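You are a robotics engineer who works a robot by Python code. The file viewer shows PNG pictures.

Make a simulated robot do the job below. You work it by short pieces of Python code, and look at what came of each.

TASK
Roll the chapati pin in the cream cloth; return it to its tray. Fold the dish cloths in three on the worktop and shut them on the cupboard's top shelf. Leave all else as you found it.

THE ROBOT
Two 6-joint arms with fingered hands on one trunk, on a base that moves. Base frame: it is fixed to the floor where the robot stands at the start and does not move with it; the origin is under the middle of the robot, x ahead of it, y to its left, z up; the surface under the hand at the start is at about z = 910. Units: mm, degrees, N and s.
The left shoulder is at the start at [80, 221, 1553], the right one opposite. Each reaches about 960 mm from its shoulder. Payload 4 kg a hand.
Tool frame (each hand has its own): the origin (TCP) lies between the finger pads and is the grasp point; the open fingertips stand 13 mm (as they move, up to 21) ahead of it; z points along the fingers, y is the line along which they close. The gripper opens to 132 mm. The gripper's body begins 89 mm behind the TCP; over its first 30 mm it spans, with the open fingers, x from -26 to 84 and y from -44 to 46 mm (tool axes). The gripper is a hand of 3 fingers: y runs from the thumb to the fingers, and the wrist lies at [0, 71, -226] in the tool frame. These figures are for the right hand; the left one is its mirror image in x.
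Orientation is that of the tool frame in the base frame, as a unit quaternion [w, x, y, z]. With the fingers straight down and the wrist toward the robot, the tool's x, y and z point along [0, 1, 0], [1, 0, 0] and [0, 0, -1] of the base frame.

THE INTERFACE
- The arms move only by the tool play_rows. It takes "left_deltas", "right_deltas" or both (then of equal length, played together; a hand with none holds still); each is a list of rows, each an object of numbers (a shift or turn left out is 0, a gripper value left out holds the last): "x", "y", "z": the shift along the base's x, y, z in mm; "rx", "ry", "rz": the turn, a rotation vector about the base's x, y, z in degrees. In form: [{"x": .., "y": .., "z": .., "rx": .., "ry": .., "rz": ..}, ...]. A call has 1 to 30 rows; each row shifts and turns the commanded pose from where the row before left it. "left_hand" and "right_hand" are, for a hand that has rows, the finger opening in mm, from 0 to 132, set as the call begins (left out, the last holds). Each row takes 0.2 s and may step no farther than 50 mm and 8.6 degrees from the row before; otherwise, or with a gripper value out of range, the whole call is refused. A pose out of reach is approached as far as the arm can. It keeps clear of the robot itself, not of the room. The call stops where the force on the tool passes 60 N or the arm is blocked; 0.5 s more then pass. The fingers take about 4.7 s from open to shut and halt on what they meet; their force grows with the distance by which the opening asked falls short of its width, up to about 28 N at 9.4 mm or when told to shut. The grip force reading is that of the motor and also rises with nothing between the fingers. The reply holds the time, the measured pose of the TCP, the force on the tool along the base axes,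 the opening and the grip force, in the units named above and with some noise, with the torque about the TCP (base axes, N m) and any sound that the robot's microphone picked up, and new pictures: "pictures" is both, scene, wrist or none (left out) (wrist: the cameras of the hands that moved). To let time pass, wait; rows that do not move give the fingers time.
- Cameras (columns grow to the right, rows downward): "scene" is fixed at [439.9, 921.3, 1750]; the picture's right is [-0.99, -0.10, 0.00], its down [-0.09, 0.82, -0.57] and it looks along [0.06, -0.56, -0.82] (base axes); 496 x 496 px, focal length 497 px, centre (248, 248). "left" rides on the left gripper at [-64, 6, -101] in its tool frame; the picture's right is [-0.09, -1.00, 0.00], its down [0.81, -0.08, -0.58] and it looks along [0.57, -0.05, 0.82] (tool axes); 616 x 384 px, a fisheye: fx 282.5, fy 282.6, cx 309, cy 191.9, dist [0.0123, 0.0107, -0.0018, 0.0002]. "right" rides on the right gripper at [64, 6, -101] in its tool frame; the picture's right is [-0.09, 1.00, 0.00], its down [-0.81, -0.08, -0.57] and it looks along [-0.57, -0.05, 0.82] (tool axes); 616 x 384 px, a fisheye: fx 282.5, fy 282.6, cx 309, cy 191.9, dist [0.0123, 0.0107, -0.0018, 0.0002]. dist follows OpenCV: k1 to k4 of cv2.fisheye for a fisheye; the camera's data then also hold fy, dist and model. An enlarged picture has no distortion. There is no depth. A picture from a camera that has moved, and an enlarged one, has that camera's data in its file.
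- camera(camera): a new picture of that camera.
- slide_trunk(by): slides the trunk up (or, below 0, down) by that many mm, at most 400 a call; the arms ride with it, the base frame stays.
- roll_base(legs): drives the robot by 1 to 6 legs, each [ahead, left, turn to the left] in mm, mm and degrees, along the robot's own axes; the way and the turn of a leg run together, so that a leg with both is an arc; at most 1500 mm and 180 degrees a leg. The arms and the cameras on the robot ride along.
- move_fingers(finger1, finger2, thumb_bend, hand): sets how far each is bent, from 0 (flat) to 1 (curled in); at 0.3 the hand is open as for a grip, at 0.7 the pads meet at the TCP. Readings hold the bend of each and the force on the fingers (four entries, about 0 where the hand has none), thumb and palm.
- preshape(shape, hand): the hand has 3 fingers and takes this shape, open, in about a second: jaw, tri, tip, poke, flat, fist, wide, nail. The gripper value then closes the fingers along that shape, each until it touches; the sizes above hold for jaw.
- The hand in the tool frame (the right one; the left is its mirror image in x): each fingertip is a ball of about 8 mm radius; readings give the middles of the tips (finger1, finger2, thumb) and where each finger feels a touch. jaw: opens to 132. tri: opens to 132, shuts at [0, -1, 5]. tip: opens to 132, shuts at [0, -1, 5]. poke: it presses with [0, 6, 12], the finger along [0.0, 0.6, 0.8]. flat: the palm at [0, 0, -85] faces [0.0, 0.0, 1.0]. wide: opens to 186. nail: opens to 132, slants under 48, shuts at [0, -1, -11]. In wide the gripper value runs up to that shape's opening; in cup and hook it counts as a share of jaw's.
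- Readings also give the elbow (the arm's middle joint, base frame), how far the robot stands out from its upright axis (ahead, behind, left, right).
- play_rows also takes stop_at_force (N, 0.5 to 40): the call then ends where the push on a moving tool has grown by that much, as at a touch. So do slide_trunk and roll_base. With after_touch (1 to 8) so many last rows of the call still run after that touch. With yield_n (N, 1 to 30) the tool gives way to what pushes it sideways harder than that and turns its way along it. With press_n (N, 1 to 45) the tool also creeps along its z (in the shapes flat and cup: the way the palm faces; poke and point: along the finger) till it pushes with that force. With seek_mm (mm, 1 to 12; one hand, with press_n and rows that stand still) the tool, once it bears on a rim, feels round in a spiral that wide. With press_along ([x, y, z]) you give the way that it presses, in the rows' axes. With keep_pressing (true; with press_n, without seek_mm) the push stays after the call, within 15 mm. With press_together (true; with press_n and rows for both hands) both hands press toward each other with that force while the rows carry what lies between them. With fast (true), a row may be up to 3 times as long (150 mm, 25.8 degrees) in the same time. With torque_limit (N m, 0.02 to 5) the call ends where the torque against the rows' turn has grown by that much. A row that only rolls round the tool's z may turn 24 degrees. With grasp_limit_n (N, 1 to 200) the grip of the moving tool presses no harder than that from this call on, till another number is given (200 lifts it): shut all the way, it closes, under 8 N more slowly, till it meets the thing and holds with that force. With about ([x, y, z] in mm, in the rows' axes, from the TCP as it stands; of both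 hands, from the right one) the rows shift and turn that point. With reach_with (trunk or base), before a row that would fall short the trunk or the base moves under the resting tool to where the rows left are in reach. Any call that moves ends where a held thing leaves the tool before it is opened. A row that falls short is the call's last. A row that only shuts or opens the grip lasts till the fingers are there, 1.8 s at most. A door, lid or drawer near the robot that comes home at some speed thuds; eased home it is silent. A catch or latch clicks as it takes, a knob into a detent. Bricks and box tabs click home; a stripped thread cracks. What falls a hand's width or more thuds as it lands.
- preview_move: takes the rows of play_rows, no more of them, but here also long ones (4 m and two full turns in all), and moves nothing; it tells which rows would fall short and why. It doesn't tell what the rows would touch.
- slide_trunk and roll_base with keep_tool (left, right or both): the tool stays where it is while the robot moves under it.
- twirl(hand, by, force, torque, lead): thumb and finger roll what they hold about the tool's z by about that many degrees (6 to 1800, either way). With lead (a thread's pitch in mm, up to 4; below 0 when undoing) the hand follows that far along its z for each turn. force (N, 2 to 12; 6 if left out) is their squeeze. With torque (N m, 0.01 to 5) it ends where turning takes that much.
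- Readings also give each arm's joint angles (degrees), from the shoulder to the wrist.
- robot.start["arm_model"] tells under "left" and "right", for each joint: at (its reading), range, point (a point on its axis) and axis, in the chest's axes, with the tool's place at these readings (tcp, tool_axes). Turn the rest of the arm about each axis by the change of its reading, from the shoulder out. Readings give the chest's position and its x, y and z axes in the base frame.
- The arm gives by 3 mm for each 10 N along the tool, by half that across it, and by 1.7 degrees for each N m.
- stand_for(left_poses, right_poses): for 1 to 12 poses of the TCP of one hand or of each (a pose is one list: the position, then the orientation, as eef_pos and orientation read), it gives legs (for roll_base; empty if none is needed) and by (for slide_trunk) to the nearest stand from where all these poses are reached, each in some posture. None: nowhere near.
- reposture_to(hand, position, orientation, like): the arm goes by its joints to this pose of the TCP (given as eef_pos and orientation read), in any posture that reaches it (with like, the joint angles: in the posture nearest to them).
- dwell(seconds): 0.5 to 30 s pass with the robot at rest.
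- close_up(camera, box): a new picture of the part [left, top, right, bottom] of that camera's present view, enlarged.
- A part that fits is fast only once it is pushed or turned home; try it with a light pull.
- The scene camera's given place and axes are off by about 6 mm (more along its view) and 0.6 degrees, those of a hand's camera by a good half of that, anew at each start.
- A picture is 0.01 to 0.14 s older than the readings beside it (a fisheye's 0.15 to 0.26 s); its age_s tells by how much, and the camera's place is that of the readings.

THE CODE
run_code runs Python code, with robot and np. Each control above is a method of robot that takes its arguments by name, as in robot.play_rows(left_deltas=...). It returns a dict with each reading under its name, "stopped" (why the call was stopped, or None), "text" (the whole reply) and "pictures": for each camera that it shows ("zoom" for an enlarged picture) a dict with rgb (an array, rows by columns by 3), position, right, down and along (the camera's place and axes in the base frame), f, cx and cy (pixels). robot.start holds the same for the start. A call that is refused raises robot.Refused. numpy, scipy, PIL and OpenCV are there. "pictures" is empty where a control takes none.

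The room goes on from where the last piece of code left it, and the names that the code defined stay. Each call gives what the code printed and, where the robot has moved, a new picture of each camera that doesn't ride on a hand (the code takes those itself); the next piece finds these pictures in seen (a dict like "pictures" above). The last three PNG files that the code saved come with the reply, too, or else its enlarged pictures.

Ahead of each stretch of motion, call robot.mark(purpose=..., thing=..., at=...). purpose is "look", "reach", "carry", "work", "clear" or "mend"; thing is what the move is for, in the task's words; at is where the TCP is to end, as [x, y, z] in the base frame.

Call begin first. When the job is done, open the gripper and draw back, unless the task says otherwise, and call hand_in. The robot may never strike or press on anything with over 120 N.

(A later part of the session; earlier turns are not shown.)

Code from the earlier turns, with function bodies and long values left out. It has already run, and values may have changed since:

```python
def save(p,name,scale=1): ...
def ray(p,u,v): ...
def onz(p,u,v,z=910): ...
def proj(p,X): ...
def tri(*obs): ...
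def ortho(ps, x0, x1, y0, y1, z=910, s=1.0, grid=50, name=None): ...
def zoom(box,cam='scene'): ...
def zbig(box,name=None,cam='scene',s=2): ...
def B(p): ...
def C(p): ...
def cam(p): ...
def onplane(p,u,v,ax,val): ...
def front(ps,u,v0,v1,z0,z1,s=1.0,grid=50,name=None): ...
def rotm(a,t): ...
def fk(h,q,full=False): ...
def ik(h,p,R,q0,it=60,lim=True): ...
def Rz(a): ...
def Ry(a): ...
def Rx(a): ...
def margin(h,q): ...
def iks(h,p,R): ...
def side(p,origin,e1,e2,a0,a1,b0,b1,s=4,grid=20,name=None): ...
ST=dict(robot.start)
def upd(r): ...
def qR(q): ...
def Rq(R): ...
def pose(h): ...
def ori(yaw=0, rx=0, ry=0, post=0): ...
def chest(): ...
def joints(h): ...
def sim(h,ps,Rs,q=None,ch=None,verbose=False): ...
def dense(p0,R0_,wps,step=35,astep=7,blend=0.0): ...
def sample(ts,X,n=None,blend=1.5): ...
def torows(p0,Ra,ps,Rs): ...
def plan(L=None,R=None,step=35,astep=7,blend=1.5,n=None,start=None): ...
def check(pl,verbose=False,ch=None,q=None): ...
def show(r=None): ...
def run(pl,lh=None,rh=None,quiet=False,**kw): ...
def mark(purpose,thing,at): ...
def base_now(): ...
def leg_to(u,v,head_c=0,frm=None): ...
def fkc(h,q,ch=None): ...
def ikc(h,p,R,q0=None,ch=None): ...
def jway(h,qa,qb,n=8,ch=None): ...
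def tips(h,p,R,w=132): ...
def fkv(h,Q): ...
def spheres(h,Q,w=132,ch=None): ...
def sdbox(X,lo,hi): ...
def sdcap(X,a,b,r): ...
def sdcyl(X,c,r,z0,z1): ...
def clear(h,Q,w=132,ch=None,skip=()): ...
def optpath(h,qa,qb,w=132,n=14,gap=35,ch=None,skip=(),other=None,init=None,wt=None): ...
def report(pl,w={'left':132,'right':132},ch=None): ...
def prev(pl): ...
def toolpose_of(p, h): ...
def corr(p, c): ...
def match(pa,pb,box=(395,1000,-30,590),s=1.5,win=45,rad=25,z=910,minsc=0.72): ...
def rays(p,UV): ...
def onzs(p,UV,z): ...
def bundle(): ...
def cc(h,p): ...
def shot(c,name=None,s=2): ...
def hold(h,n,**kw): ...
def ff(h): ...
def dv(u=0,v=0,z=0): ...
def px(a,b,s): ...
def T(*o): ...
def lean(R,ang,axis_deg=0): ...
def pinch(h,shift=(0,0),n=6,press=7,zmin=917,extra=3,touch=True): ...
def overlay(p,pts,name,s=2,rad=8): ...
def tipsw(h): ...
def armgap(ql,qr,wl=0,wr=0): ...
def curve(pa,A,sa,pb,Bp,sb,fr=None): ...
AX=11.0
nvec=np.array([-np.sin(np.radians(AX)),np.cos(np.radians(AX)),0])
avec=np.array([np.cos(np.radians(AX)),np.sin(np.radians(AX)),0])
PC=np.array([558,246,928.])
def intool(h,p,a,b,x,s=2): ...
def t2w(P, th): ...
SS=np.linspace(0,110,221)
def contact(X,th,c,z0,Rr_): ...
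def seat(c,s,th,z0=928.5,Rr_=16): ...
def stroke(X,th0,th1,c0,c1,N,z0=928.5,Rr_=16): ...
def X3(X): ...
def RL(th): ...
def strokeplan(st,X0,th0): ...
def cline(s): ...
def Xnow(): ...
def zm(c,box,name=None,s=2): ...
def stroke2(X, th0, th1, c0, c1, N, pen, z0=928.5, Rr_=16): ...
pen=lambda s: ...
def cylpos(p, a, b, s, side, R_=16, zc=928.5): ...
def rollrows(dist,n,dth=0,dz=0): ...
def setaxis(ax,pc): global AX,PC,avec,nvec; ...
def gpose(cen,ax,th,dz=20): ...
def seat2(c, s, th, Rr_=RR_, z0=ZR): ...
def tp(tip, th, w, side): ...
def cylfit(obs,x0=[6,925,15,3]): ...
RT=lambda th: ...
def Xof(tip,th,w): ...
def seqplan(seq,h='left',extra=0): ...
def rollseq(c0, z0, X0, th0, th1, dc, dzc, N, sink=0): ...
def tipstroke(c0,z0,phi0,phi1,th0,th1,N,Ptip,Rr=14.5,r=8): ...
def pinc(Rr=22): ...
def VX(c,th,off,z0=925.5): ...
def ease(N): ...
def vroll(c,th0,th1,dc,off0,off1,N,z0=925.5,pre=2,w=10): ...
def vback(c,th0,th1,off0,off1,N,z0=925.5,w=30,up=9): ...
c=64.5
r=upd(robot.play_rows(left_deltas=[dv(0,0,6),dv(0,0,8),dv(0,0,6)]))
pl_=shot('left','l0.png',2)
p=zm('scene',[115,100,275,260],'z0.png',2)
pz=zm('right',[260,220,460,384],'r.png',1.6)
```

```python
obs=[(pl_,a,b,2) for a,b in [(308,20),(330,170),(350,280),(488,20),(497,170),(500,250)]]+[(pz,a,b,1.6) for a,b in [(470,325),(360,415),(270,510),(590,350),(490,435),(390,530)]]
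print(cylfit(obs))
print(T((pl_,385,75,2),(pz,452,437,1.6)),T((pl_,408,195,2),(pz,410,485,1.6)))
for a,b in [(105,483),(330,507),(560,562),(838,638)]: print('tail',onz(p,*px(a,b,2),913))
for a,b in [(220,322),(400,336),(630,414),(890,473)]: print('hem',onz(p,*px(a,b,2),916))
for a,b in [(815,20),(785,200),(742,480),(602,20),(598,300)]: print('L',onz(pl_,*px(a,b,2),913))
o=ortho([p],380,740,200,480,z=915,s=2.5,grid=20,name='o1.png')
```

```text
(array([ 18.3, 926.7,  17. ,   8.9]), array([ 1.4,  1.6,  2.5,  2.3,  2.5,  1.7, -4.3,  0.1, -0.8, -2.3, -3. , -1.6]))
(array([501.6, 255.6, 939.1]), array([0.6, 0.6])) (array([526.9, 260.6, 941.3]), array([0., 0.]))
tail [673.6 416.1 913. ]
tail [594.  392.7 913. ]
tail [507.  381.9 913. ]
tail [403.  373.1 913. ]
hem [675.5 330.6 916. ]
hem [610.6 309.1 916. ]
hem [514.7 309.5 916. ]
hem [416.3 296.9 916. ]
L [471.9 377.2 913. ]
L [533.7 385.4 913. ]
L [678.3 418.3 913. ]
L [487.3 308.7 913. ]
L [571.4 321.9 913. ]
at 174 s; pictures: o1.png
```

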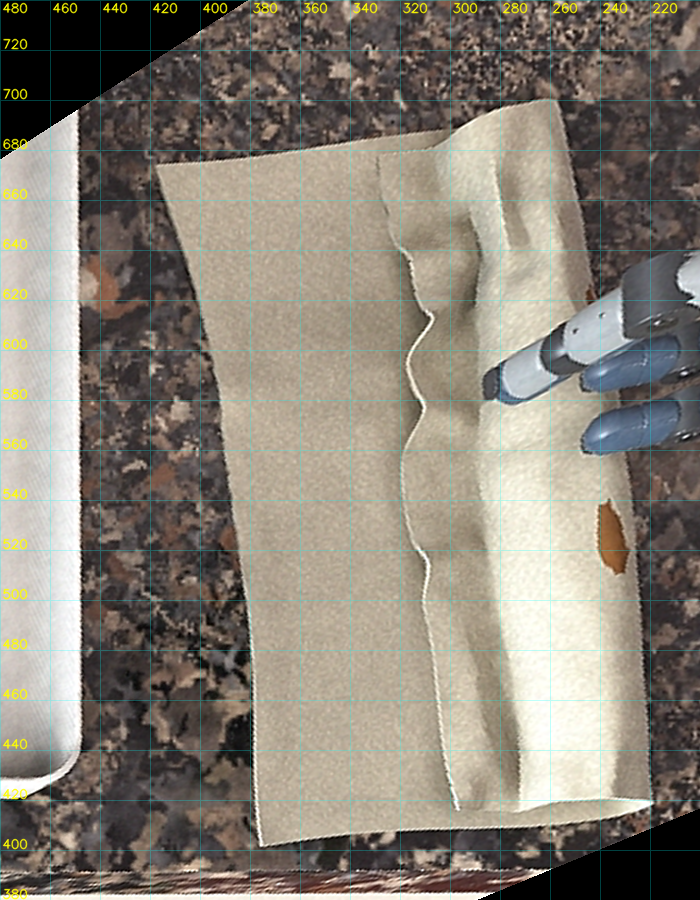

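```python
setaxis(8,[555,267.3,926]);ZR=926;RR_=14.2
TH_TIP=np.array([2.2,0.]);TH_PIP=np.array([-38,-41.]);TH_BASE=np.array([-26,-93.]);CL=[cline(s) for s in SS]
RAD=np.interp(SS,[0,45,56.8,68,110],[8.3,9.3,11,10.3,10.5])
RRt=lambda t,ry=0: lean(ori(90+AX,0,ry),-t,AX)   # t = backward lean of the right hand
def strokeR(X,sched,c0,z0=ZR,Rr_=RR_,sub=8):
    # mirrored frame m=-n; sched = list of (travel, lean)
    X=np.array([-X[0],X[1]]);out=[];tr0,t0=sched[0]
    for tr1,t1 in sched[1:]:
        for j in range(sub):
            a,b=j/sub,(j+1)/sub;c=-(c0+tr0+(tr1-tr0)*a);dc=-(tr1-tr0)/sub;th=t0+(t1-t0)*a;thn=t0+(t1-t0)*b
            d,k,nn=contact(X,th,c,z0,Rr_);Pc=np.array([c,z0])+nn*Rr_
            Pn=Pc+dc*np.array([1+nn[1],-nn[0]]);r_=Pc-X;t=np.radians(thn-th)
            X=Pn-np.array([np.cos(t)*r_[0]+np.sin(t)*r_[1],-np.sin(t)*r_[0]+np.cos(t)*r_[1]])
            d,k,nn=contact(X,thn,c+dc,z0,Rr_);X=X-d*nn
        out.append((np.array([-X[0],X[1]]),t1,c0+tr1,SS[k],-np.degrees(np.arcsin(nn[0]))));tr0,t0=tr1,t1
    return out
t0=35
Xm=seat2(0,2,t0,RR_,ZR);X0=np.array([-Xm[0],Xm[1]]);print(X0)
sched=[(0,t0)]+[(x,t0) for x in (2.5,7,12,17,22,27,32,37,42,46,50)]+[(53,39),(55,46),(56.5,53),(58,60),(59.5,67),(61,74),(62.5,81),(64.5,87),(68,90)]+[(x,90) for x in(73,78,83,88,93,98,102,104)]
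sr=strokeR(X0,sched,0)
for a in sr: print(np.round(a[0],1),a[1],a[2],a[3],round(a[4]))
plA=plan(L=[([545,330,1010],RT(-10),30),([440,430,1050],ori(-115),45),([345,440,1010],ori(-140),35)],R=[([400,120,1030],ori(120),40),(X3(X0+[-25,45]),RRt(25),40),(X3(X0+[0,8]),RRt(t0),15)])
check(plA);report(plA,{'left':44,'right':20})
q=plA['right']['sim']['q'][-1]
s=sim('right',[X3(a[0]) for a in sr],[RRt(a[1]) for a in sr],q=q);print(s['err'].max(),s['marg'],s['q'][[0,10,19,-1]].round(),s['elbow'][-1],s['wrist'][[0,19,-1]])
print({k:int(v.min()) for k,v in clear('right',s['q'],0).items()})
```

```text
[  4.3 946.5]
[  9.3 946.1] 35 2.5 5.0 9
[ 18.2 945.4] 35 7 9.5 9
[ 28.2 944.6] 35 12 14.5 9
[ 38.1 943.8] 35 17 19.5 9
[ 48. 943.] 35 22 24.5 9
[ 58.  942.2] 35 27 29.0 10
[ 67.9 941.4] 35 32 34.0 10
[ 77.8 940.6] 35 37 39.0 10
[ 87.8 939.8] 35 42 47.0 2
[ 95.8 939.6] 35 46 51.0 2
[103.8 939.5] 35 50 55.0 2
[109.7 943.2] 39 53 56.5 4
[112.9 949.9] 46 55 56.5 5
[114.3 956.7] 53 56.5 56.5 6
[114.8 963.4] 60 58 57.0 5
[114.6 969.9] 67 59.5 57.0 5
[113.6 976.2] 74 61 57.0 6
[111.8 982.1] 81 62.5 57.0 6
[111.1 986.7] 87 64.5 57.0 8
[115.6 988.3] 90 68 57.0 15
[125.4 986.9] 90 73 61.0 17
[135.2 985.5] 90 78 66.0 17
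[145.  984.3] 90 83 73.0 12
[154.9 983.2] 90 88 78.0 12
[164.8 982.1] 90 93 82.5 13
[174.6 981. ] 90 98 87.5 13
[182.5 980.1] 90 102 91.5 13
[186.5 979.7] 90 104 93.5 13
left rows 12 maxerr 0.0 margin [ 78.  27.  18. 110.   0.  35.] qend [   4.  -39.  129.  -26.  -58. -137.] dq 11 minelbow z 1211 minwrist z 1164
right rows 12 maxerr 0.1 margin [ 56.  42.  23. 123.   3.  85.] qend [-32.  16.  70.  -5. -89. -65.] dq 8 minelbow z 1211 minwrist z 1180
left {'counter': 43, 'wall': 388, 'wok': 111, 'wokh': 317, 'wokl': 216, 'hob': 211, 'tray': 75}
right {'counter': 21, 'wall': 381, 'wok': 120, 'wokh': 169, 'wokl': 246, 'hob': 165, 'tray': 164}
arm-arm -46 (np.int64(4), np.int64(8), np.int64(8))
51.37247698808964 [64.8 83.  10.1 95.  28.  58. ] [[ -33.   17.   68.   -5.  -87.  -65.]
 [ -42.   27.   52.   -4.  -81.  -55.]
 [ -28.   24.   37.   59.  -57. -103.]
 [ -35.   33.   21.   64.  -47. -106.]] [ 349.2   77.5 1292.2] [[ 563.6  205.6 1171.5]
 [ 570.4  158.3 1058.9]
 [ 554.3  224.4 1058.2]]
{'counter': 12, 'wall': 375, 'wok': 73, 'wokh': 235, 'wokl': 187, 'hob': 150, 'tray': 31}
at 174 s; pictures: none, as the robot has not moved
```

```python
print({k:v for k,v in ST.items() if 'left' not in k and 'right' not in k and k not in('text','pictures')});print(ST['text'][-900:])
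cp,cR=chest()
for dz in(-50,-70,-90,-120):
    ch=(cp+[0,0,dz],cR)
    s=sim('right',[X3(a[0]) for a in sr],[RRt(a[1]) for a in sr],q=q,ch=ch);print(dz,s['err'].max().round(1),s['marg'].round(),s['q'][[0,-1]].round())
```

```text
{'stopped': None, 'time': 174.0, 'robot x, y, heading': [128.3, 133.2, -17.8], 'stands out': [530.0, 290.0, 320.0, 400.0], 'chest position': [128.8, 130.6, 1587.6], 'chest axes': [[0.9524, -0.3049, -0.0015], [0.3049, 0.9524, 0.0005], [0.0012, -0.001, 1.0]], 'arm_model': {'left': {'at': [65.15, 31.27, 0.0, 64.75, -38.38, -110.37, -74.31], 'range': [[-107.0, 107.0], [-66.0, 124.0], [0.0, 0.0], [2.0, 147.0], [-164.0, 164.0], [-115.0, 115.0], [-172.0, 172.0]], 'point': [[75.3, 218.1, 104.3], [75.6, 218.2, 0.7], [100.4, 271.4, -95.3], [171.8, 424.8, -299.5], [219.3, 527.2, -325.4], [316.4, 737.0, -300.4], [271.7, 737.2, -354.2]], 'axis': [[-0.0028, -0.0017, 1.0], [0.9074, -0.4202, 0.0019], [0.0, 0.0, 0.0], [0.9074, -0.4202, 0.0019], [-0.4176, -0.9023, -0.1076], [0.7405, -0.2692, -0.6158], [0.6391, -0.0017, 0.7692]], 'slides': [False, False, False, False, False, False, False], 'tcp': [246.8, 737.5, -526.4], 'tool_axes': [[0.0001, 1.0, 0.0022], [1.0, -0.0001, 0.0049], [0.0049, 0.0022, -1.0]]}, 'right': {'at': [-8.68, 55.15, 0.0, 21.02, 6.2, -115.6, 9.35], 'range': [[-107.0, 107.0], [-66.0, 124.0], [0.0, 0.0], [2.0, 147.0], [-164.0, 164.0], [-115.0, 115.0], [-172.0, 172.0]], 'point': [[75.3, -223.6, 103.6], [75.6, -223.4, 0.0], [167.0, -209.4, -64.0], [401.7, -173.4, -182.2], [498.0, -158.7, -244.9], [721.4, -124.5, -299.8], [676.6, -124.4, -353.6]], 'axis': [[0.0028, 0.0017, -1.0], [0.1509, -0.9886, -0.0012], [0.0, 0.0, 0.0], [0.1509, -0.9886, -0.0012], [0.9605, 0.1469, -0.2362], [0.1248, -0.9865, -0.1061], [-0.6392, 0.0019, -0.7691]], 'slides': [False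, False, False, False, False, False, False], 'tcp': [651.8, -124.0, -525.8], 'tool_axes': [[0.0002, 1.0, 0.0023], [1.0, -0.0003, 0.0047], [0.0047, 0.0023, -1.0]]}}}
 row 3 (row 3: joint 5 at its end (1 is at the shoulder); short by 5.0 mm and 0.0 degrees)
right_eef_pos: [336.0, -51.8, 1023.7]
right_orientation: [0.001, -0.192, 0.981, 0.0]
right_wrist_force: [-0.2, 0.0, -0.7]
right_wrist_torque: [-0.02, -0.02, -0.01]
right_grip_width: 34.3
right_gripper_force: 0.1
right_shape: jaw
right_bend: [0.6, 0.6, 0.6]
right_finger forces: [0.0, 0.0, 0.1, 0.1, 0.1, 0.0]
right_fingertips: [[12.9, 24.9, 4.9], [-11.5, 24.4, 5.1], [-0.1, -26.6, 3.8]]
right_joint angles: [-52.1, -26.9, 0.0, 125.5, -40.6, -104.4, -86.2]
right_elbow: [24.0, -179.0, 1236.0]
left joints allow a turn about the tool's z of: [110.0, 0.0]
trunk travel left (down, up): [-840.0, 0.0]
robot x, y, heading: [128.3, 133.2, -17.8]
stands out: [530.0, 290.0, 320.0, 400.0]
chest position: [128.8, 130.6, 1587.6]
chest axes: [[0.9524, -0.3049, -0.0015], [0.3049, 0.9524, 0.0005], [0.0012, -0.001, 1.0]]
-50 0.2 [ 65.  82.  42. 109.  19.  82.] [[-33.  16.  78.  -5. -96. -65.]
 [-35.  24.  44.  55. -55. -90.]]
-70 0.2 [ 65.  81.  49. 111.  16.  85.] [[-33.  16.  81.  -5. -99. -66.]
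 [-35.  22.  51.  53. -58. -86.]]
-90 0.2 [ 65.  80.  55. 113.  13.  89.] [[ -33.   16.   84.   -5. -102.  -66.]
 [ -35.   21.   57.   51.  -61.  -82.]]
-120 0.1 [ 65.  79.  59. 115.   8.  93.] [[ -33.   17.   88.   -5. -107.  -66.]
 [ -35.   19.   65.   48.  -65.  -76.]]
at 174 s; pictures: none, as the robot has not moved
```

```python
plA=plan(L=[([535,370,1020],ori(-95),48),([440,460,1070],ori(-115),40),([345,470,1065],ori(-140),16)],R=[([350,60,1060],ori(122),9),(X3(X0+[-60,105]),RRt(18),45),(X3(X0+[0,63]),RRt(t0),22)])
ok=check(plA);report(plA,{'left':44,'right':20})
ch=(cp+[0,0,-55],cR)
q=plA['right']['sim']['q'][-1];s=sim('right',[X3(a[0]) for a in sr],[RRt(a[1]) for a in sr],q=q,ch=ch)
XR=spheres('right',s['q'],0,ch);XL=spheres('left',np.tile(plA['left']['sim']['q'][-1],(len(sr),1)),44,ch)
d=np.linalg.norm(XL[0][:,:,None]-XR[0][:,None],axis=-1)-XL[1][:,None]-XR[1][None];print('stroke arm-arm',d.min())
print(prev(plA))
```

```text
left rows 16 maxerr 0.2 margin [ 77.  28.   9. 109.   1.  18.] qend [  17.  -38.  138.  -16.  -63. -154.] dq 9 minelbow z 1211 minwrist z 1160
right rows 16 maxerr 2.0 margin [ 56.  40.  19. 122.   0.  84.] qend [-32.  16.  80.  -5. -98. -66.] dq 8 minelbow z 1211 minwrist z 1235
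left {'counter': 40, 'wall': 389, 'wok': 108, 'wokh': 315, 'wokl': 215, 'hob': 208, 'tray': 92}
right {'counter': 76, 'wall': 381, 'wok': 106, 'wokh': 169, 'wokl': 247, 'hob': 165, 'tray': 180}
arm-arm 61 (np.int64(0), np.int64(11), np.int64(8))
stroke arm-arm 135.32461843129954
left hand would fall short: row 15, 16 (row 15: the arm would meet the robot's body; short by 5.0 mm and 1.0 degrees; no clear posture reaches the last pose from here; it does with the base 71.0 mm ahead and 71.0 to the left; it does with the tool turned by [6.0, -14.0, 0.0] degrees about the base axes; with reach_with the robot looks for a place from which the rows are in reach)
None
at 174 s; pictures: scene
```

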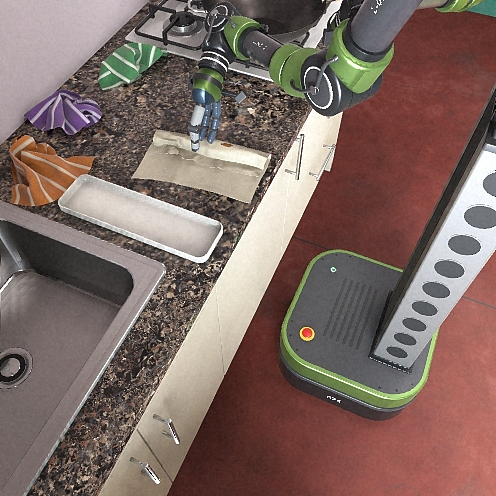

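```python
plA=plan(L=[([535,370,1020],ori(-95),48),([460,430,1065],ori(-112),32),([392,445,1070],ori(-128),13)],R=[([355,62,1052],ori(122,0,-3),9),(X3(X0+[-60,98]),RRt(20),45),(X3(X0+[0,63]),RRt(t0),22)])
ok=check(plA);report(plA,{'left':44,'right':20})
XL=spheres('left',np.tile(plA['left']['sim']['q'][-1],(len(sr),1)),44,ch)
d=np.linalg.norm(XL[0][:,:,None]-XR[0][:,None],axis=-1)-XL[1][:,None]-XR[1][None];print('stroke arm-arm',d.min())
pv=robot.preview_move(left_deltas=plA['left']['rows'],right_deltas=plA['right']['rows'])['text'];print(pv[:400])
if ok and 'fall short' not in pv:
    mark('reach','the rolled cream cloth with the chapati pin',X3(X0))
    r=run(plA,rh=0,grasp_limit_n=200)
    r=upd(robot.slide_trunk(by=-55));show(r);ff('right');print(X3(X0))
    pr=shot('right','r0.png',2);pl_=shot('left','l0.png',2)
```

```text
left rows 15 maxerr 0.1 margin [ 77.  37.  13. 109.   1.  41.] qend [   2.  -29.  134.  -30.  -79. -131.] dq 10 minelbow z 1211 minwrist z 1160
right rows 15 maxerr 0.1 margin [ 55.  40.  20. 121.   2.  86.] qend [-32.  16.  80.  -5. -98. -66.] dq 8 minelbow z 1211 minwrist z 1235
left {'counter': 40, 'wall': 389, 'wok': 108, 'wokh': 315, 'wokl': 215, 'hob': 208, 'tray': 93}
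right {'counter': 76, 'wall': 381, 'wok': 104, 'wokh': 169, 'wokl': 243, 'hob': 161, 'tray': 180}
arm-arm 46 (np.int64(7), np.int64(8), np.int64(8))
stroke arm-arm 89.7356934150884
every row is in reach
left fingertips at the last pose, as now bent (base frame): [[478.0, 295.0, 1063.0], [492.0, 276.0, 1065.0], [536.0, 320.0, 1065.0]]
right fingertips at the last pose, as now bent (base frame): [[604.0, 113.0, 1020.0], [627.0, 108.0, 1020.0], [608.0, 68.0, 991.0]]
left [ 391.6  445.9 1069.9] z [0.0, -0.01, -1.0] y [-0.61, -0.79, 0.01] F [2.3 3.3 0.9] w 43.5 gf 0.0 q [   1.  -30.  135.  -30.  -79. -130.]
right [ 554.3  272.8 1009.6] z [-0.08, 0.56, -0.82] y [-0.12, 0.81, 0.57] F [ 1.8 -0.7 -3.8] w 0.0 gf 27.4 q [-32.  15.  82.  -5. -99. -66.]
t 178.1 chest [  81.8  165.9 1587.6] {}
left [ 391.4  446.4 1015. ] z [0.0, -0.01, -1.0] y [-0.61, -0.79, 0.01] F [2.3 4.1 1.5] w 43.5 gf 0.1 q [   2.  -30.  135.  -30.  -79. -131.]
right [554.6 271.5 954.9] z [-0.08, 0.56, -0.82] y [-0.12, 0.81, 0.57] F [ 2.  -0.7 -3.8] w 0.0 gf 27.9 q [-32.  15.  82.  -5. -99. -66.]
t 179.4 chest [  81.7  165.8 1532.6] {}
right ff [0.0, 0.0, 0.0, 0.1, 0.0, 0.1] tips [[11.8, 2.1, 3.4], [-12.2, 1.6, 2.9], [-0.2, 1.5, -0.2]] bend [0.73, 0.73, 0.73]
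[554.4 271.6 946.5]
at 179 s; pictures: scene, r0.png, l0.png
```

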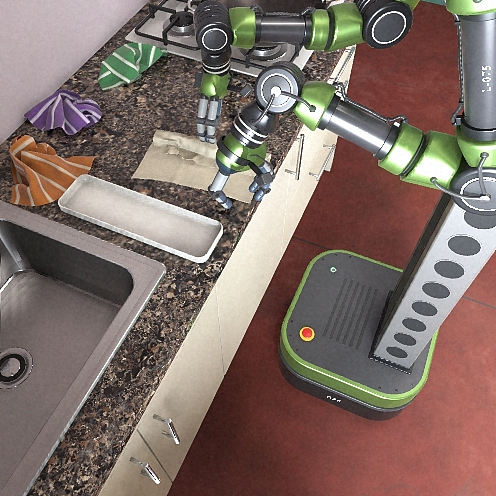

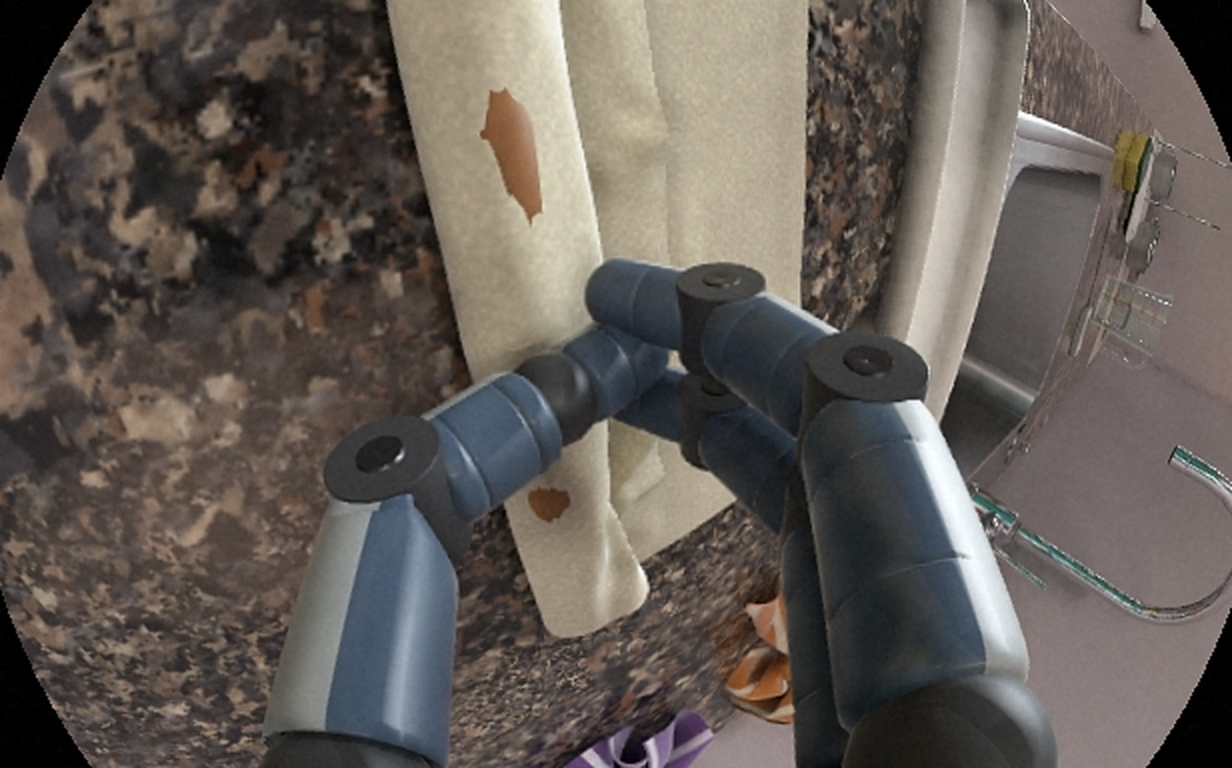

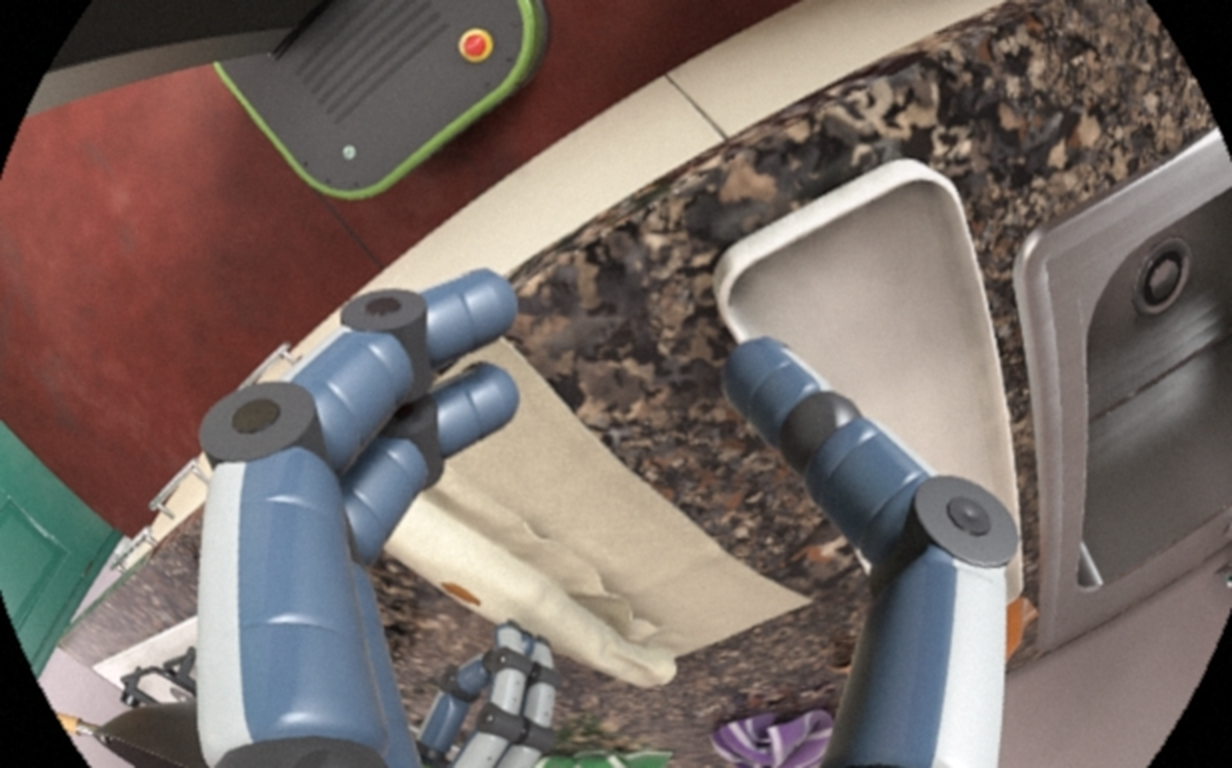

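```python
obs=[(pr,a,b,2) for a,b in [(390,20),(425,190),(465,360),(560,20),(580,170),(598,250),(512,540),(606,450)]]+[(pl_,a,b,2) for a,b in [(400,567),(460,603),(560,650),(450,526),(530,570),(570,600)]]
print(cylfit(obs))
for a,b,sd in [(390,20,1),(425,190,1),(465,360,1),(560,20,-1),(580,170,-1),(598,250,-1)]: print(cylpos(pr,a,b,2,sd,15,926))
print(onz(pr,*px(500,92,2),940),onz(pr,*px(532,222,2),940),onz(pr,*px(548,503,2),940))
print(intool('right',pr,380,458,11))
```

```text
(array([ 15.6, 920.4,  18.3,   7.6]), array([-0.3, -0.8, -0.5, -0.5,  0.2,  2.3,  1.7, -2. ,  1.7,  1.4, -3.2, -2.1,  2.5, -0.3]))
(np.float64(-6.6), -74)
(np.float64(-6.3), -37)
(np.float64(-6.9), 6)
(np.float64(-2.2), -68)
(np.float64(-1.7), -34)
(np.float64(0.6), -14)
[501.2 252.4 940. ] [527.9 258.5 940. ] [603.7 259.  940. ]
[ 11.  -36.4 -43. ]
at 179 s; pictures: none, as the robot has not moved
```

```python
SS=np.r_[-3,np.arange(0,110.1,0.5)];CL=[np.array([2.0,3.2])]+[cline(s) for s in SS[1:]];RAD=np.interp(SS,[-3,0,45,56.8,68,110],[8,8.3,9.3,11,10.3,10.5])
TH_TIP=np.array([1.5,-0.2])
def XnowR():
    p=pose('right')[0];return np.array([(p-PC)@nvec,p[2]])
c0=-3.5
b=t2w(CL[0],35);X0=np.array([c0+22.2*np.sin(np.radians(8))+b[0],ZR+22.2*np.cos(np.radians(8))-b[1]]);print(X0)
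sched=[(0,35)]+[(x,35) for x in (2,6,11,16,21,26,31,36,41,44)]
sr=strokeR(X0,sched,c0)
for a in sr: print(np.round(a[0],1),a[1],a[2],a[3],round(a[4]))
mark('work','roll the chapati pin in the cream cloth',X3(sr[-1][0]))
pl=plan(R=[(X3(X0+[0,3]),RRt(35),3.5),(X3(X0+[0,-7]),RRt(35),2)],blend=0.5);r=run(pl,stop_at_force=3);print(XnowR())
def srows(X0,t0,sr):
    return torows(X3(X0),RRt(t0),np.array([X3(a[0]) for a in sr]),np.array([RRt(a[1]) for a in sr]))
if r['stopped']:
    r=upd(robot.play_rows(right_deltas=[{}]+srows(X0,35,sr),press_n=3.5,press_along=[0,0,-1],keep_pressing=True));show(r);print(XnowR())
pr=shot('right','r0.png',2);pl_=shot('left','l0.png',2);p=zm('scene',[115,100,275,260],'z0.png',2)
```

```text
[ -3.9 949.5]
[  0.1 949.1] 35 -1.5 -3.0 13
[  7.9 947.8] 35 2.5 -3.0 23
[ 17.3 945.6] 35 7.5 8.0 9
[ 27.2 944.8] 35 12.5 13.0 9
[ 37.2 944. ] 35 17.5 18.0 9
[ 47.1 943.2] 35 22.5 23.0 9
[ 57.  942.4] 35 27.5 28.0 9
[ 67.  941.6] 35 32.5 32.5 10
[ 76.9 940.8] 35 37.5 37.5 10
[ 82.9 940.3] 35 40.5 40.5 10
STOPPED stopped in row 8 (right hand): the force on the tool changed by as much as was asked; the commanded pose now lies on the row's line, as far along as the tool got
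left [ 391.9  446.5 1014.5] z [0.0, -0.01, -1.0] y [-0.61, -0.79, 0.01] F [1.7 3.6 1.2] w 43.5 gf 0.0 q [   2.  -30.  135.  -30.  -79. -131.]
right [556.  264.9 948. ] z [-0.08, 0.57, -0.82] y [-0.11, 0.81, 0.58] F [0. 0. 0.] w 0.0 gf 28.4 q [-31.  14.  81.  -4. -98. -67.]
t 181.5 chest [  82.   165.8 1532.6] {}
[ -2.5 948. ]
left [ 391.6  446.8 1014.5] z [0.0, -0.01, -1.0] y [-0.61, -0.79, 0.01] F [1.9 3.5 0.9] w 43.5 gf 0.0 q [   2.  -30.  135.  -30.  -79. -131.]
right [543.  350.3 939.6] z [-0.08, 0.57, -0.82] y [-0.11, 0.81, 0.57] F [0.2 0.2 0.8] w 0.0 gf 27.8 q [-40.  21.  70.  -4. -94. -58.]
t 184.4 chest [  81.7  166.4 1532.6] {}
[ 83.8 939.6]
at 187 s; pictures: scene, r0.png, l0.png, z0.png
```

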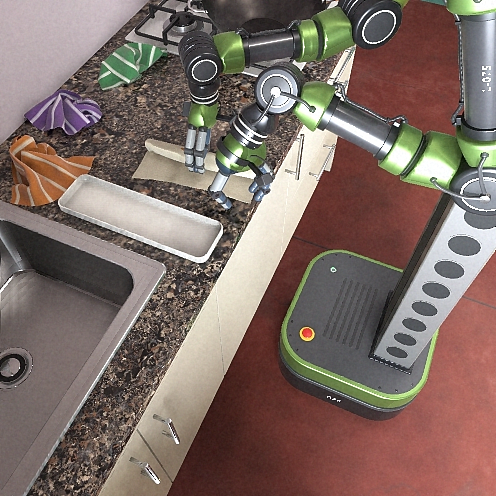

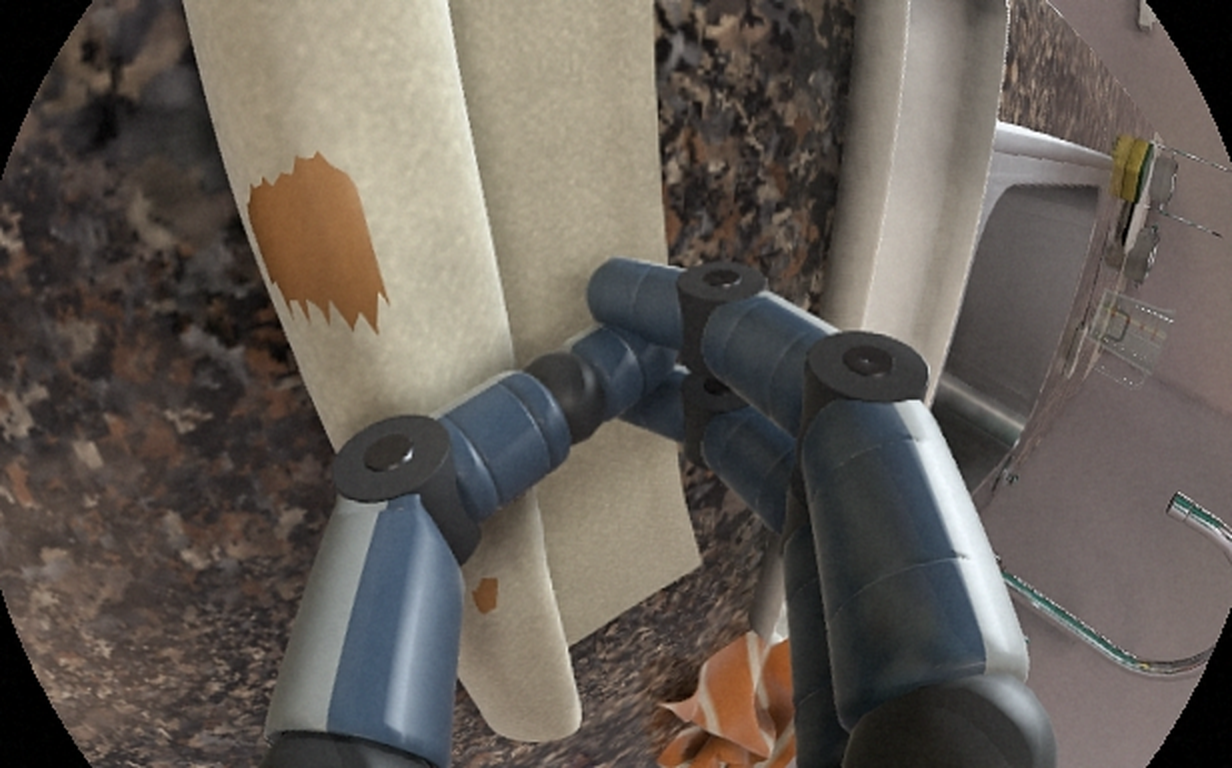

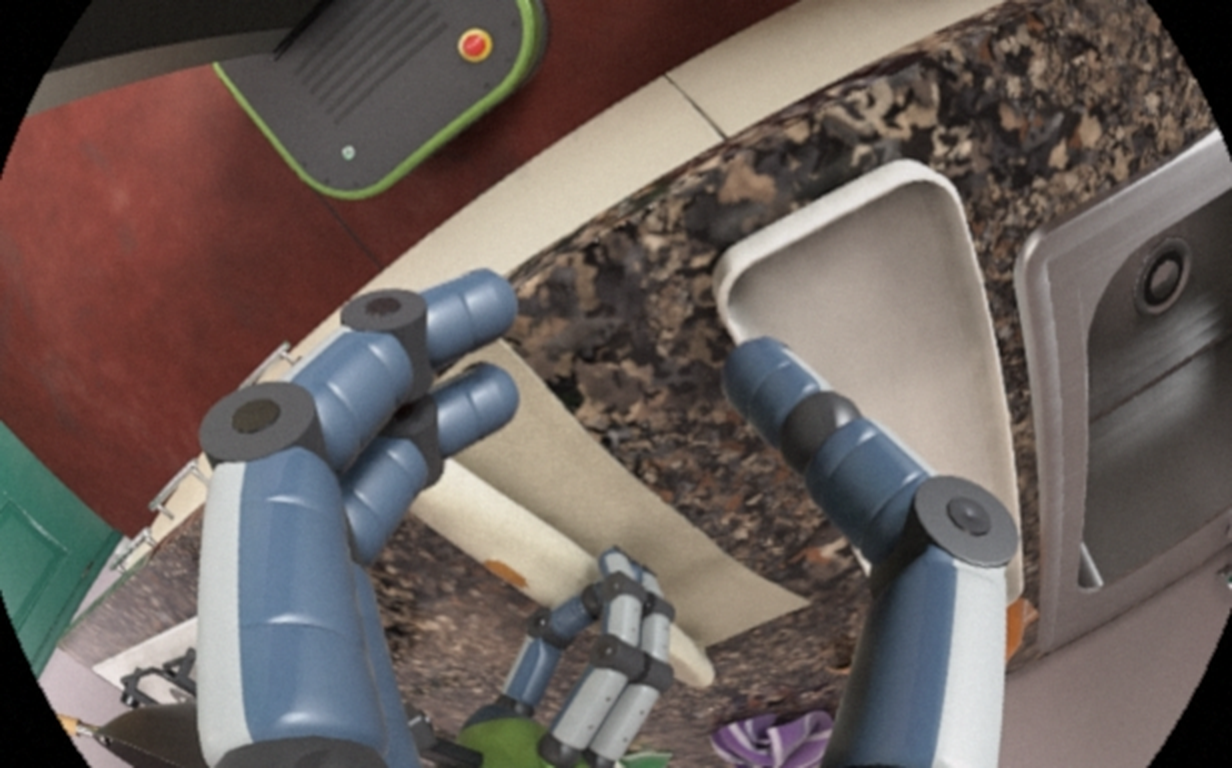

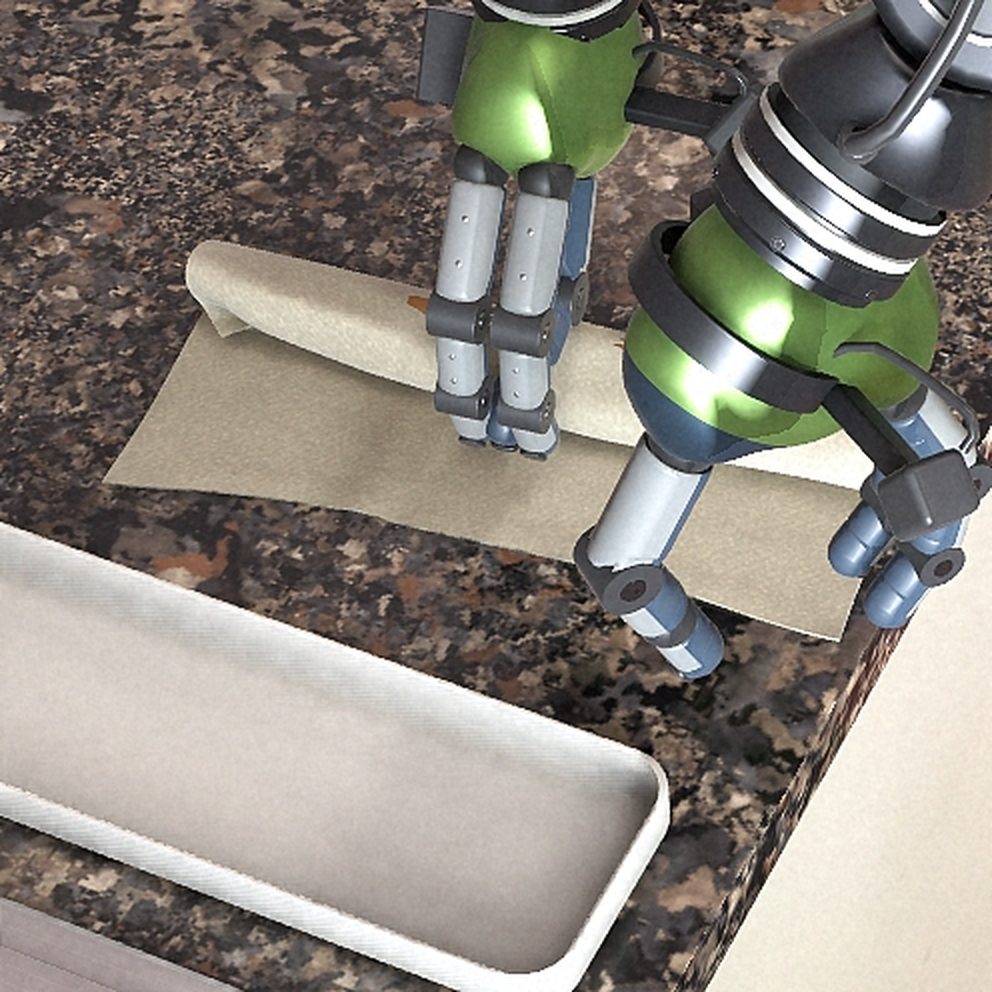

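```python
for a,b,sd in [(190,20,1),(245,215,1),(325,425,1),(455,20,-1),(485,200,-1),(510,350,-1),(545,560,-1),(460,680,1)]: print(cylpos(pr,a,b,2,sd,15.5,926.5))
for a,b in [(655,20),(665,230),(700,565)]: 
    t=onz(pr,*px(a,b,2),913);print(t,(t-PC)@nvec,(t-PC)@avec)
print(intool('right',pr,388,455,11))
Xc=XnowR()
for cc0 in (38,41,44):
    d,k,nn=contact(np.array([-Xc[0],Xc[1]]),35,-cc0,ZR,RR_);print(cc0,d,SS[k],nn)
```

```text
(np.float64(37.5), -81)
(np.float64(37.9), -48)
(np.float64(37.2), -5)
(np.float64(48.6), -70)
(np.float64(48.4), -38)
(np.float64(47.2), -6)
(np.float64(42.3), 60)
(np.float64(34.3), 97)
[472.1 376.1 913. ] 119.31679555050091 -66.98176061840701
[526.8 382.2 913. ] 117.65396188533123 -11.902661752864612
[677.6 414.9 913. ] 129.13166151107748 141.9515709905225
[ 11.  -35.4 -42.4]
38 -0.19784590856144035 47.0 [-0.  1.]
41 -0.6198416591090066 41.0 [-0.2  1. ]
44 -1.1042429269329066 38.5 [-0.2  1. ]
at 187 s; pictures: none, as the robot has not moved
```

```python
TH_PIP=np.array([-36.5,-42.]);CL=[np.array([2.0,3.2])]+[cline(s) for s in SS[1:]]
c1=39
d,k,nn=contact(np.array([-Xc[0],Xc[1]]),35,-c1,ZR,RR_);X1=Xc+np.array([0,-d]);print(X1)
sched=[(0,35),(2,35),(5.5,37),(8,42),(10,49),(11.5,56),(13,63),(14.5,70),(16,77),(17.5,84),(20,89),(24,91)]+[(x,91) for x in(29,34,39,44,49,53,55)]
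sr=strokeR(X1,sched,c1)
for a in sr: print(np.round(a[0],1),a[1],a[2],a[3],round(a[4]))
s=sim('right',[X3(a[0]) for a in sr],[RRt(a[1]) for a in sr]);print(s['err'].max(),s['marg'],{k:int(v.min()) for k,v in clear('right',s['q'],0).items()})
```

```text
[ 83.8 938.7]
[ 87.8 938.4] 35 41 47.5 4
[ 94.8 939.8] 37 44.5 51.5 3
[ 99.7 944.3] 42 47 55.5 -3
[102.7 951.1] 49 49 56.5 -4
[104.  957.8] 56 50.5 56.5 -3
[104.4 964.5] 63 52 56.5 -3
[104. 971.] 70 53.5 57.0 -4
[102.9 977.2] 77 55 57.0 -3
[101. 983.] 84 56.5 57.0 -3
[102.1 986.9] 89 59 57.0 1
[108.4 988.1] 91 63 57.0 9
[118.3 987. ] 91 68 59.5 15
[128.1 985.7] 91 73 65.0 14
[138.  984.7] 91 78 71.5 11
[147.9 983.8] 91 83 76.5 11
[157.9 982.9] 91 88 82.0 10
[165.8 982.2] 91 92 86.0 10
[169.8 981.8] 91 94 88.0 10
0.16662421516884604 [ 66.5  81.   46.3 108.4  22.2  80.9] {'counter': 11, 'wall': 373, 'wok': 61, 'wokh': 200, 'wokl': 177, 'hob': 140, 'tray': 35}
at 187 s; pictures: none, as the robot has not moved
```

```python
sched=[(0,35),(2,35),(7,35),(11.5,37),(14.5,42),(16.5,49),(18,56),(19.3,63),(20.6,70),(22,77),(23.3,84),(25,89),(28,91),(32,91),(35,91)]
sr=strokeR(X1,sched,c1)
for a in sr: print(np.round(a[0],1),a[1],a[2],a[3],round(a[4]))
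assert min(a[4] for a in sr)>1
mark('work','roll the chapati pin in the cream cloth',X3(sr[-1][0]))
r=upd(robot.play_rows(right_deltas=srows(X1,35,sr),press_n=3.5,press_along=[0,0,-1]));show(r);print(XnowR())
pr=shot('right','r0.png',2);pl_=shot('left','l0.png',2);p=zm('scene',[115,100,275,260],'z0.png',2)
```

```text
[ 87.8 938.4] 35 41 47.5 4
[ 97.8 938. ] 35 46 52.5 5
[106.8 939.5] 37 50.5 56.5 5
[112.6 944. ] 42 53.5 56.5 10
[115.7 950.7] 49 55.5 56.5 11
[116.9 957.4] 56 57 57.0 10
[117.  964.1] 63 58.3 57.0 10
[116.2 970.6] 70 59.6 57.0 10
[114.9 976.8] 77 61 57.0 10
[112.6 982.6] 84 62.3 57.0 10
[112.1 986.4] 89 64 57.0 12
[116.3 987.2] 91 67 58.5 15
[124.2 986.2] 91 71 62.5 15
[130.1 985.5] 91 74 66.0 14
left [ 391.2  446.1 1014.8] z [0.0, -0.01, -1.0] y [-0.61, -0.79, 0.01] F [2.  4.1 0.8] w 43.5 gf 0.1 q [   2.  -30.  135.  -30.  -79. -131.]
right [539.2 395.9 981.4] z [-0.14, 0.99, 0.0] y [-0.0, 0.0, 1.0] F [ 1.9 -2.9  9.6] w 0.0 gf 28.7 q [-29.  18.  55.  53. -63. -90.]
t 190.6 chest [  80.8  165.3 1532.6] {}
[129.5 981.4]
at 193 s; pictures: scene, r0.png, l0.png, z0.png
```

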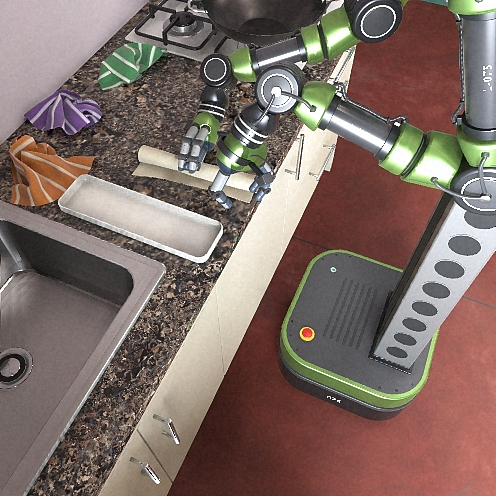

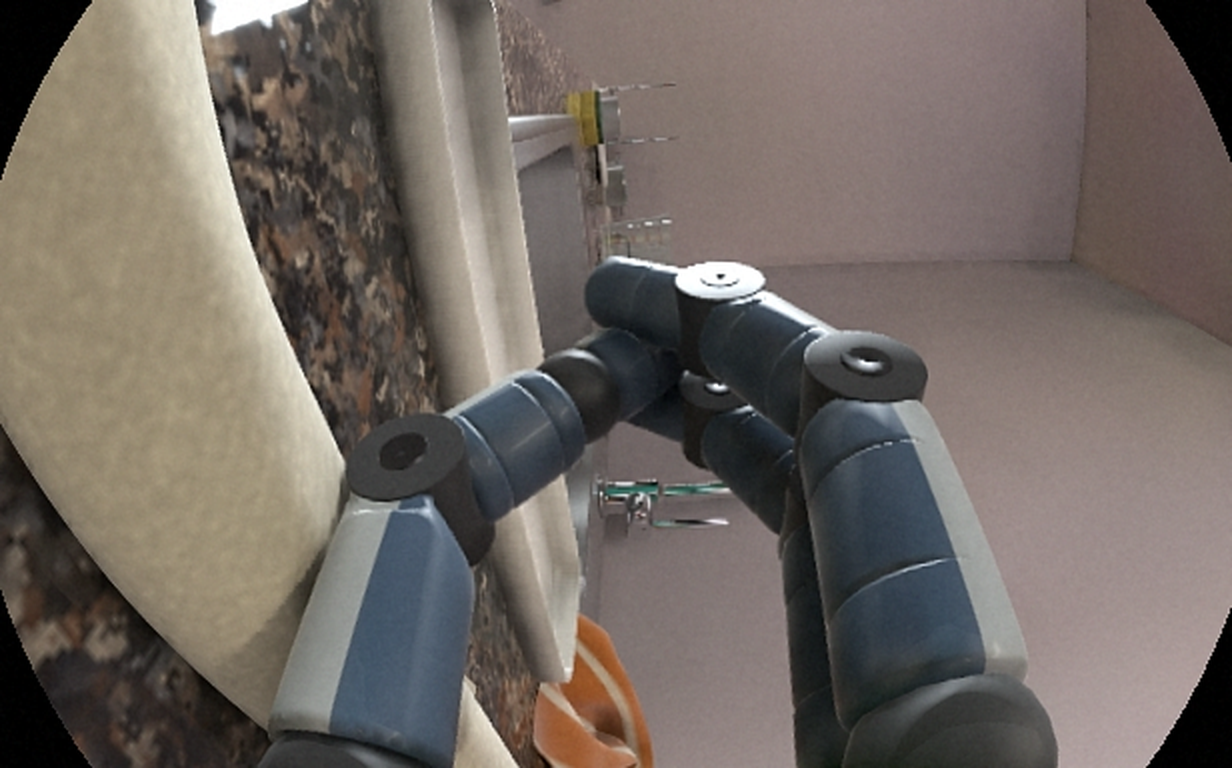

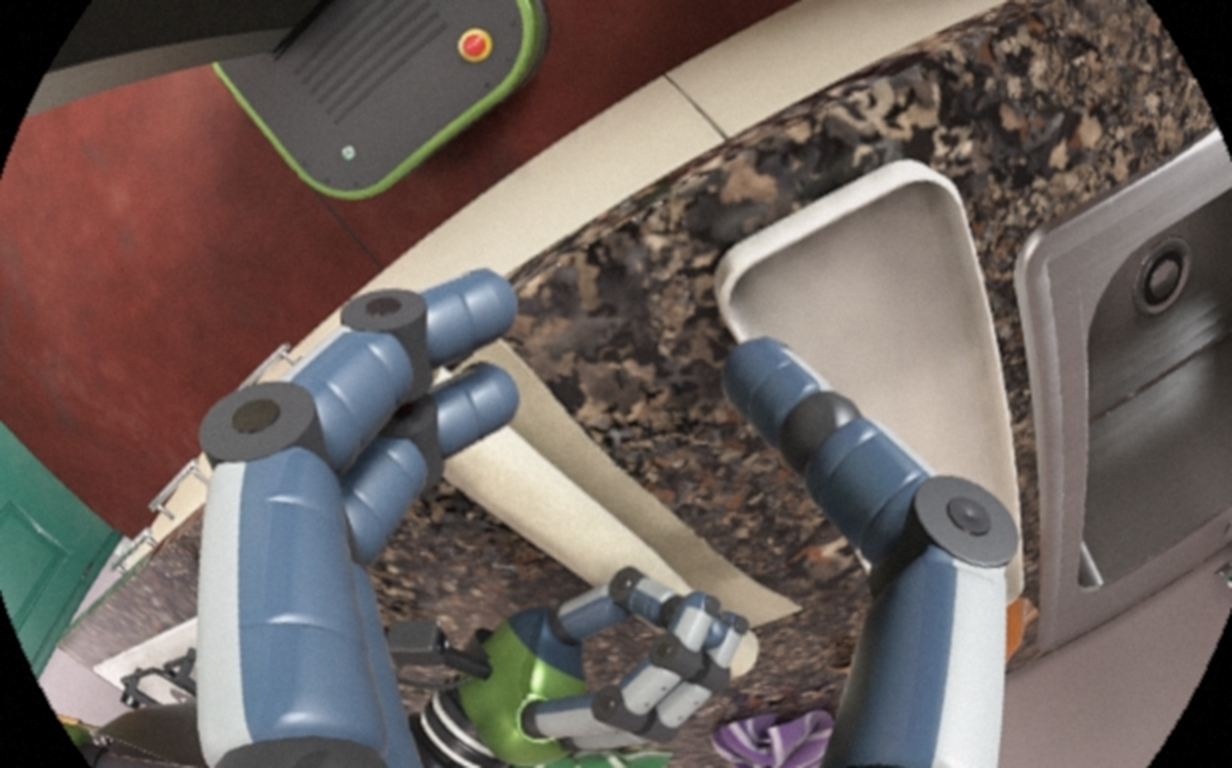

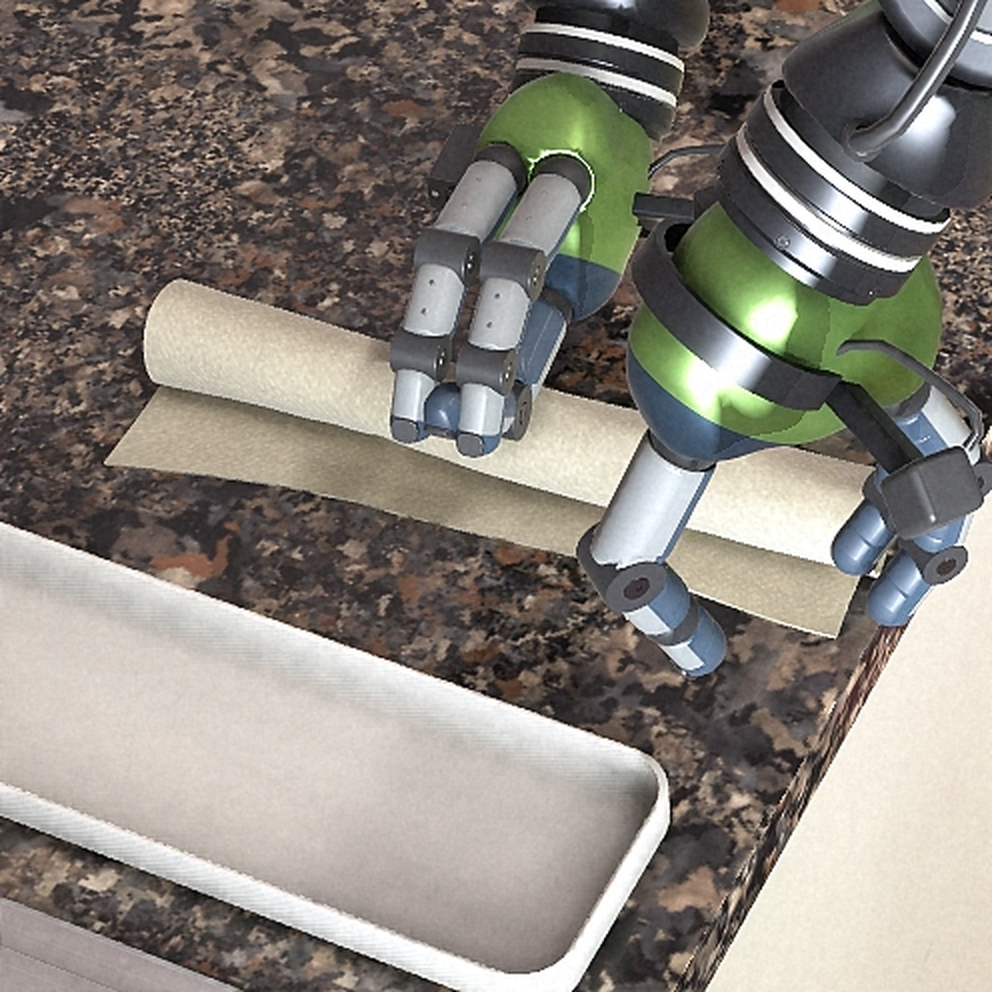

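```python
for a,b,sd in [(470,497,1),(570,570,1),(530,440,-1),(650,548,-1)]: print(cylpos(pl_,a,b,2,-sd*-1,18,929))
for a,b,sd in [(280,307,1),(620,407,1),(280,408,-1),(560,483,-1)]: print(cylpos(p,a,b,2,sd,18,929))
X2=sr[-1][0].copy()
sched=[(0,91),(2.5,91),(7,91),(12,91),(17,90),(21,88),(25,86),(27,85)]
sr2=strokeR(X2,sched,74)
for a in sr2: print(np.round(a[0],1),a[1],a[2],a[3],round(a[4]))
rows=srows(X2,91,sr2);rows[0]['z']+=1.5;rows[1]['z']+=1
r=upd(robot.play_rows(right_deltas=rows,press_n=3.5,press_along=[0,0,-1]));show(r);print(XnowR())
pr=shot('right','r0.png',2);pl_=shot('left','l0.png',2);p=zm('scene',[115,100,275,260],'z0.png',2)
```

```text
(np.float64(84.5), -93)
(np.float64(81.7), -24)
(np.float64(86.9), -87)
(np.float64(79.3), 12)
(np.float64(68.6), 96)
(np.float64(81.2), -38)
(np.float64(68.3), 89)
(np.float64(74.4), -21)
[135.1 984.9] 91 76.5 70.0 11
[144.  984.1] 91 81 74.5 11
[153.9 983.2] 91 86 80.0 10
[164.5 981.1] 90 91 84.5 12
[173.8 977.7] 88 95 88.0 14
[183. 974.] 86 99 92.0 15
[187.5 972. ] 85 101 93.5 17
left [ 391.5  446.7 1014.8] z [0.0, -0.01, -1.0] y [-0.61, -0.79, 0.01] F [2.  3.4 1.1] w 43.5 gf 0.2 q [   2.  -30.  135.  -30.  -79. -131.]
right [529.5 453.  975.1] z [-0.14, 0.99, -0.09] y [-0.01, 0.09, 1.0] F [ 2.7 -0.8 -0.6] w 0.0 gf 28.0 q [-36.  22.  51.  47. -59. -82.]
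t 198.1 chest [  81.5  166.  1532.6] {}
[187.4 975.1]
at 201 s; pictures: scene, r0.png, l0.png, z0.png
```

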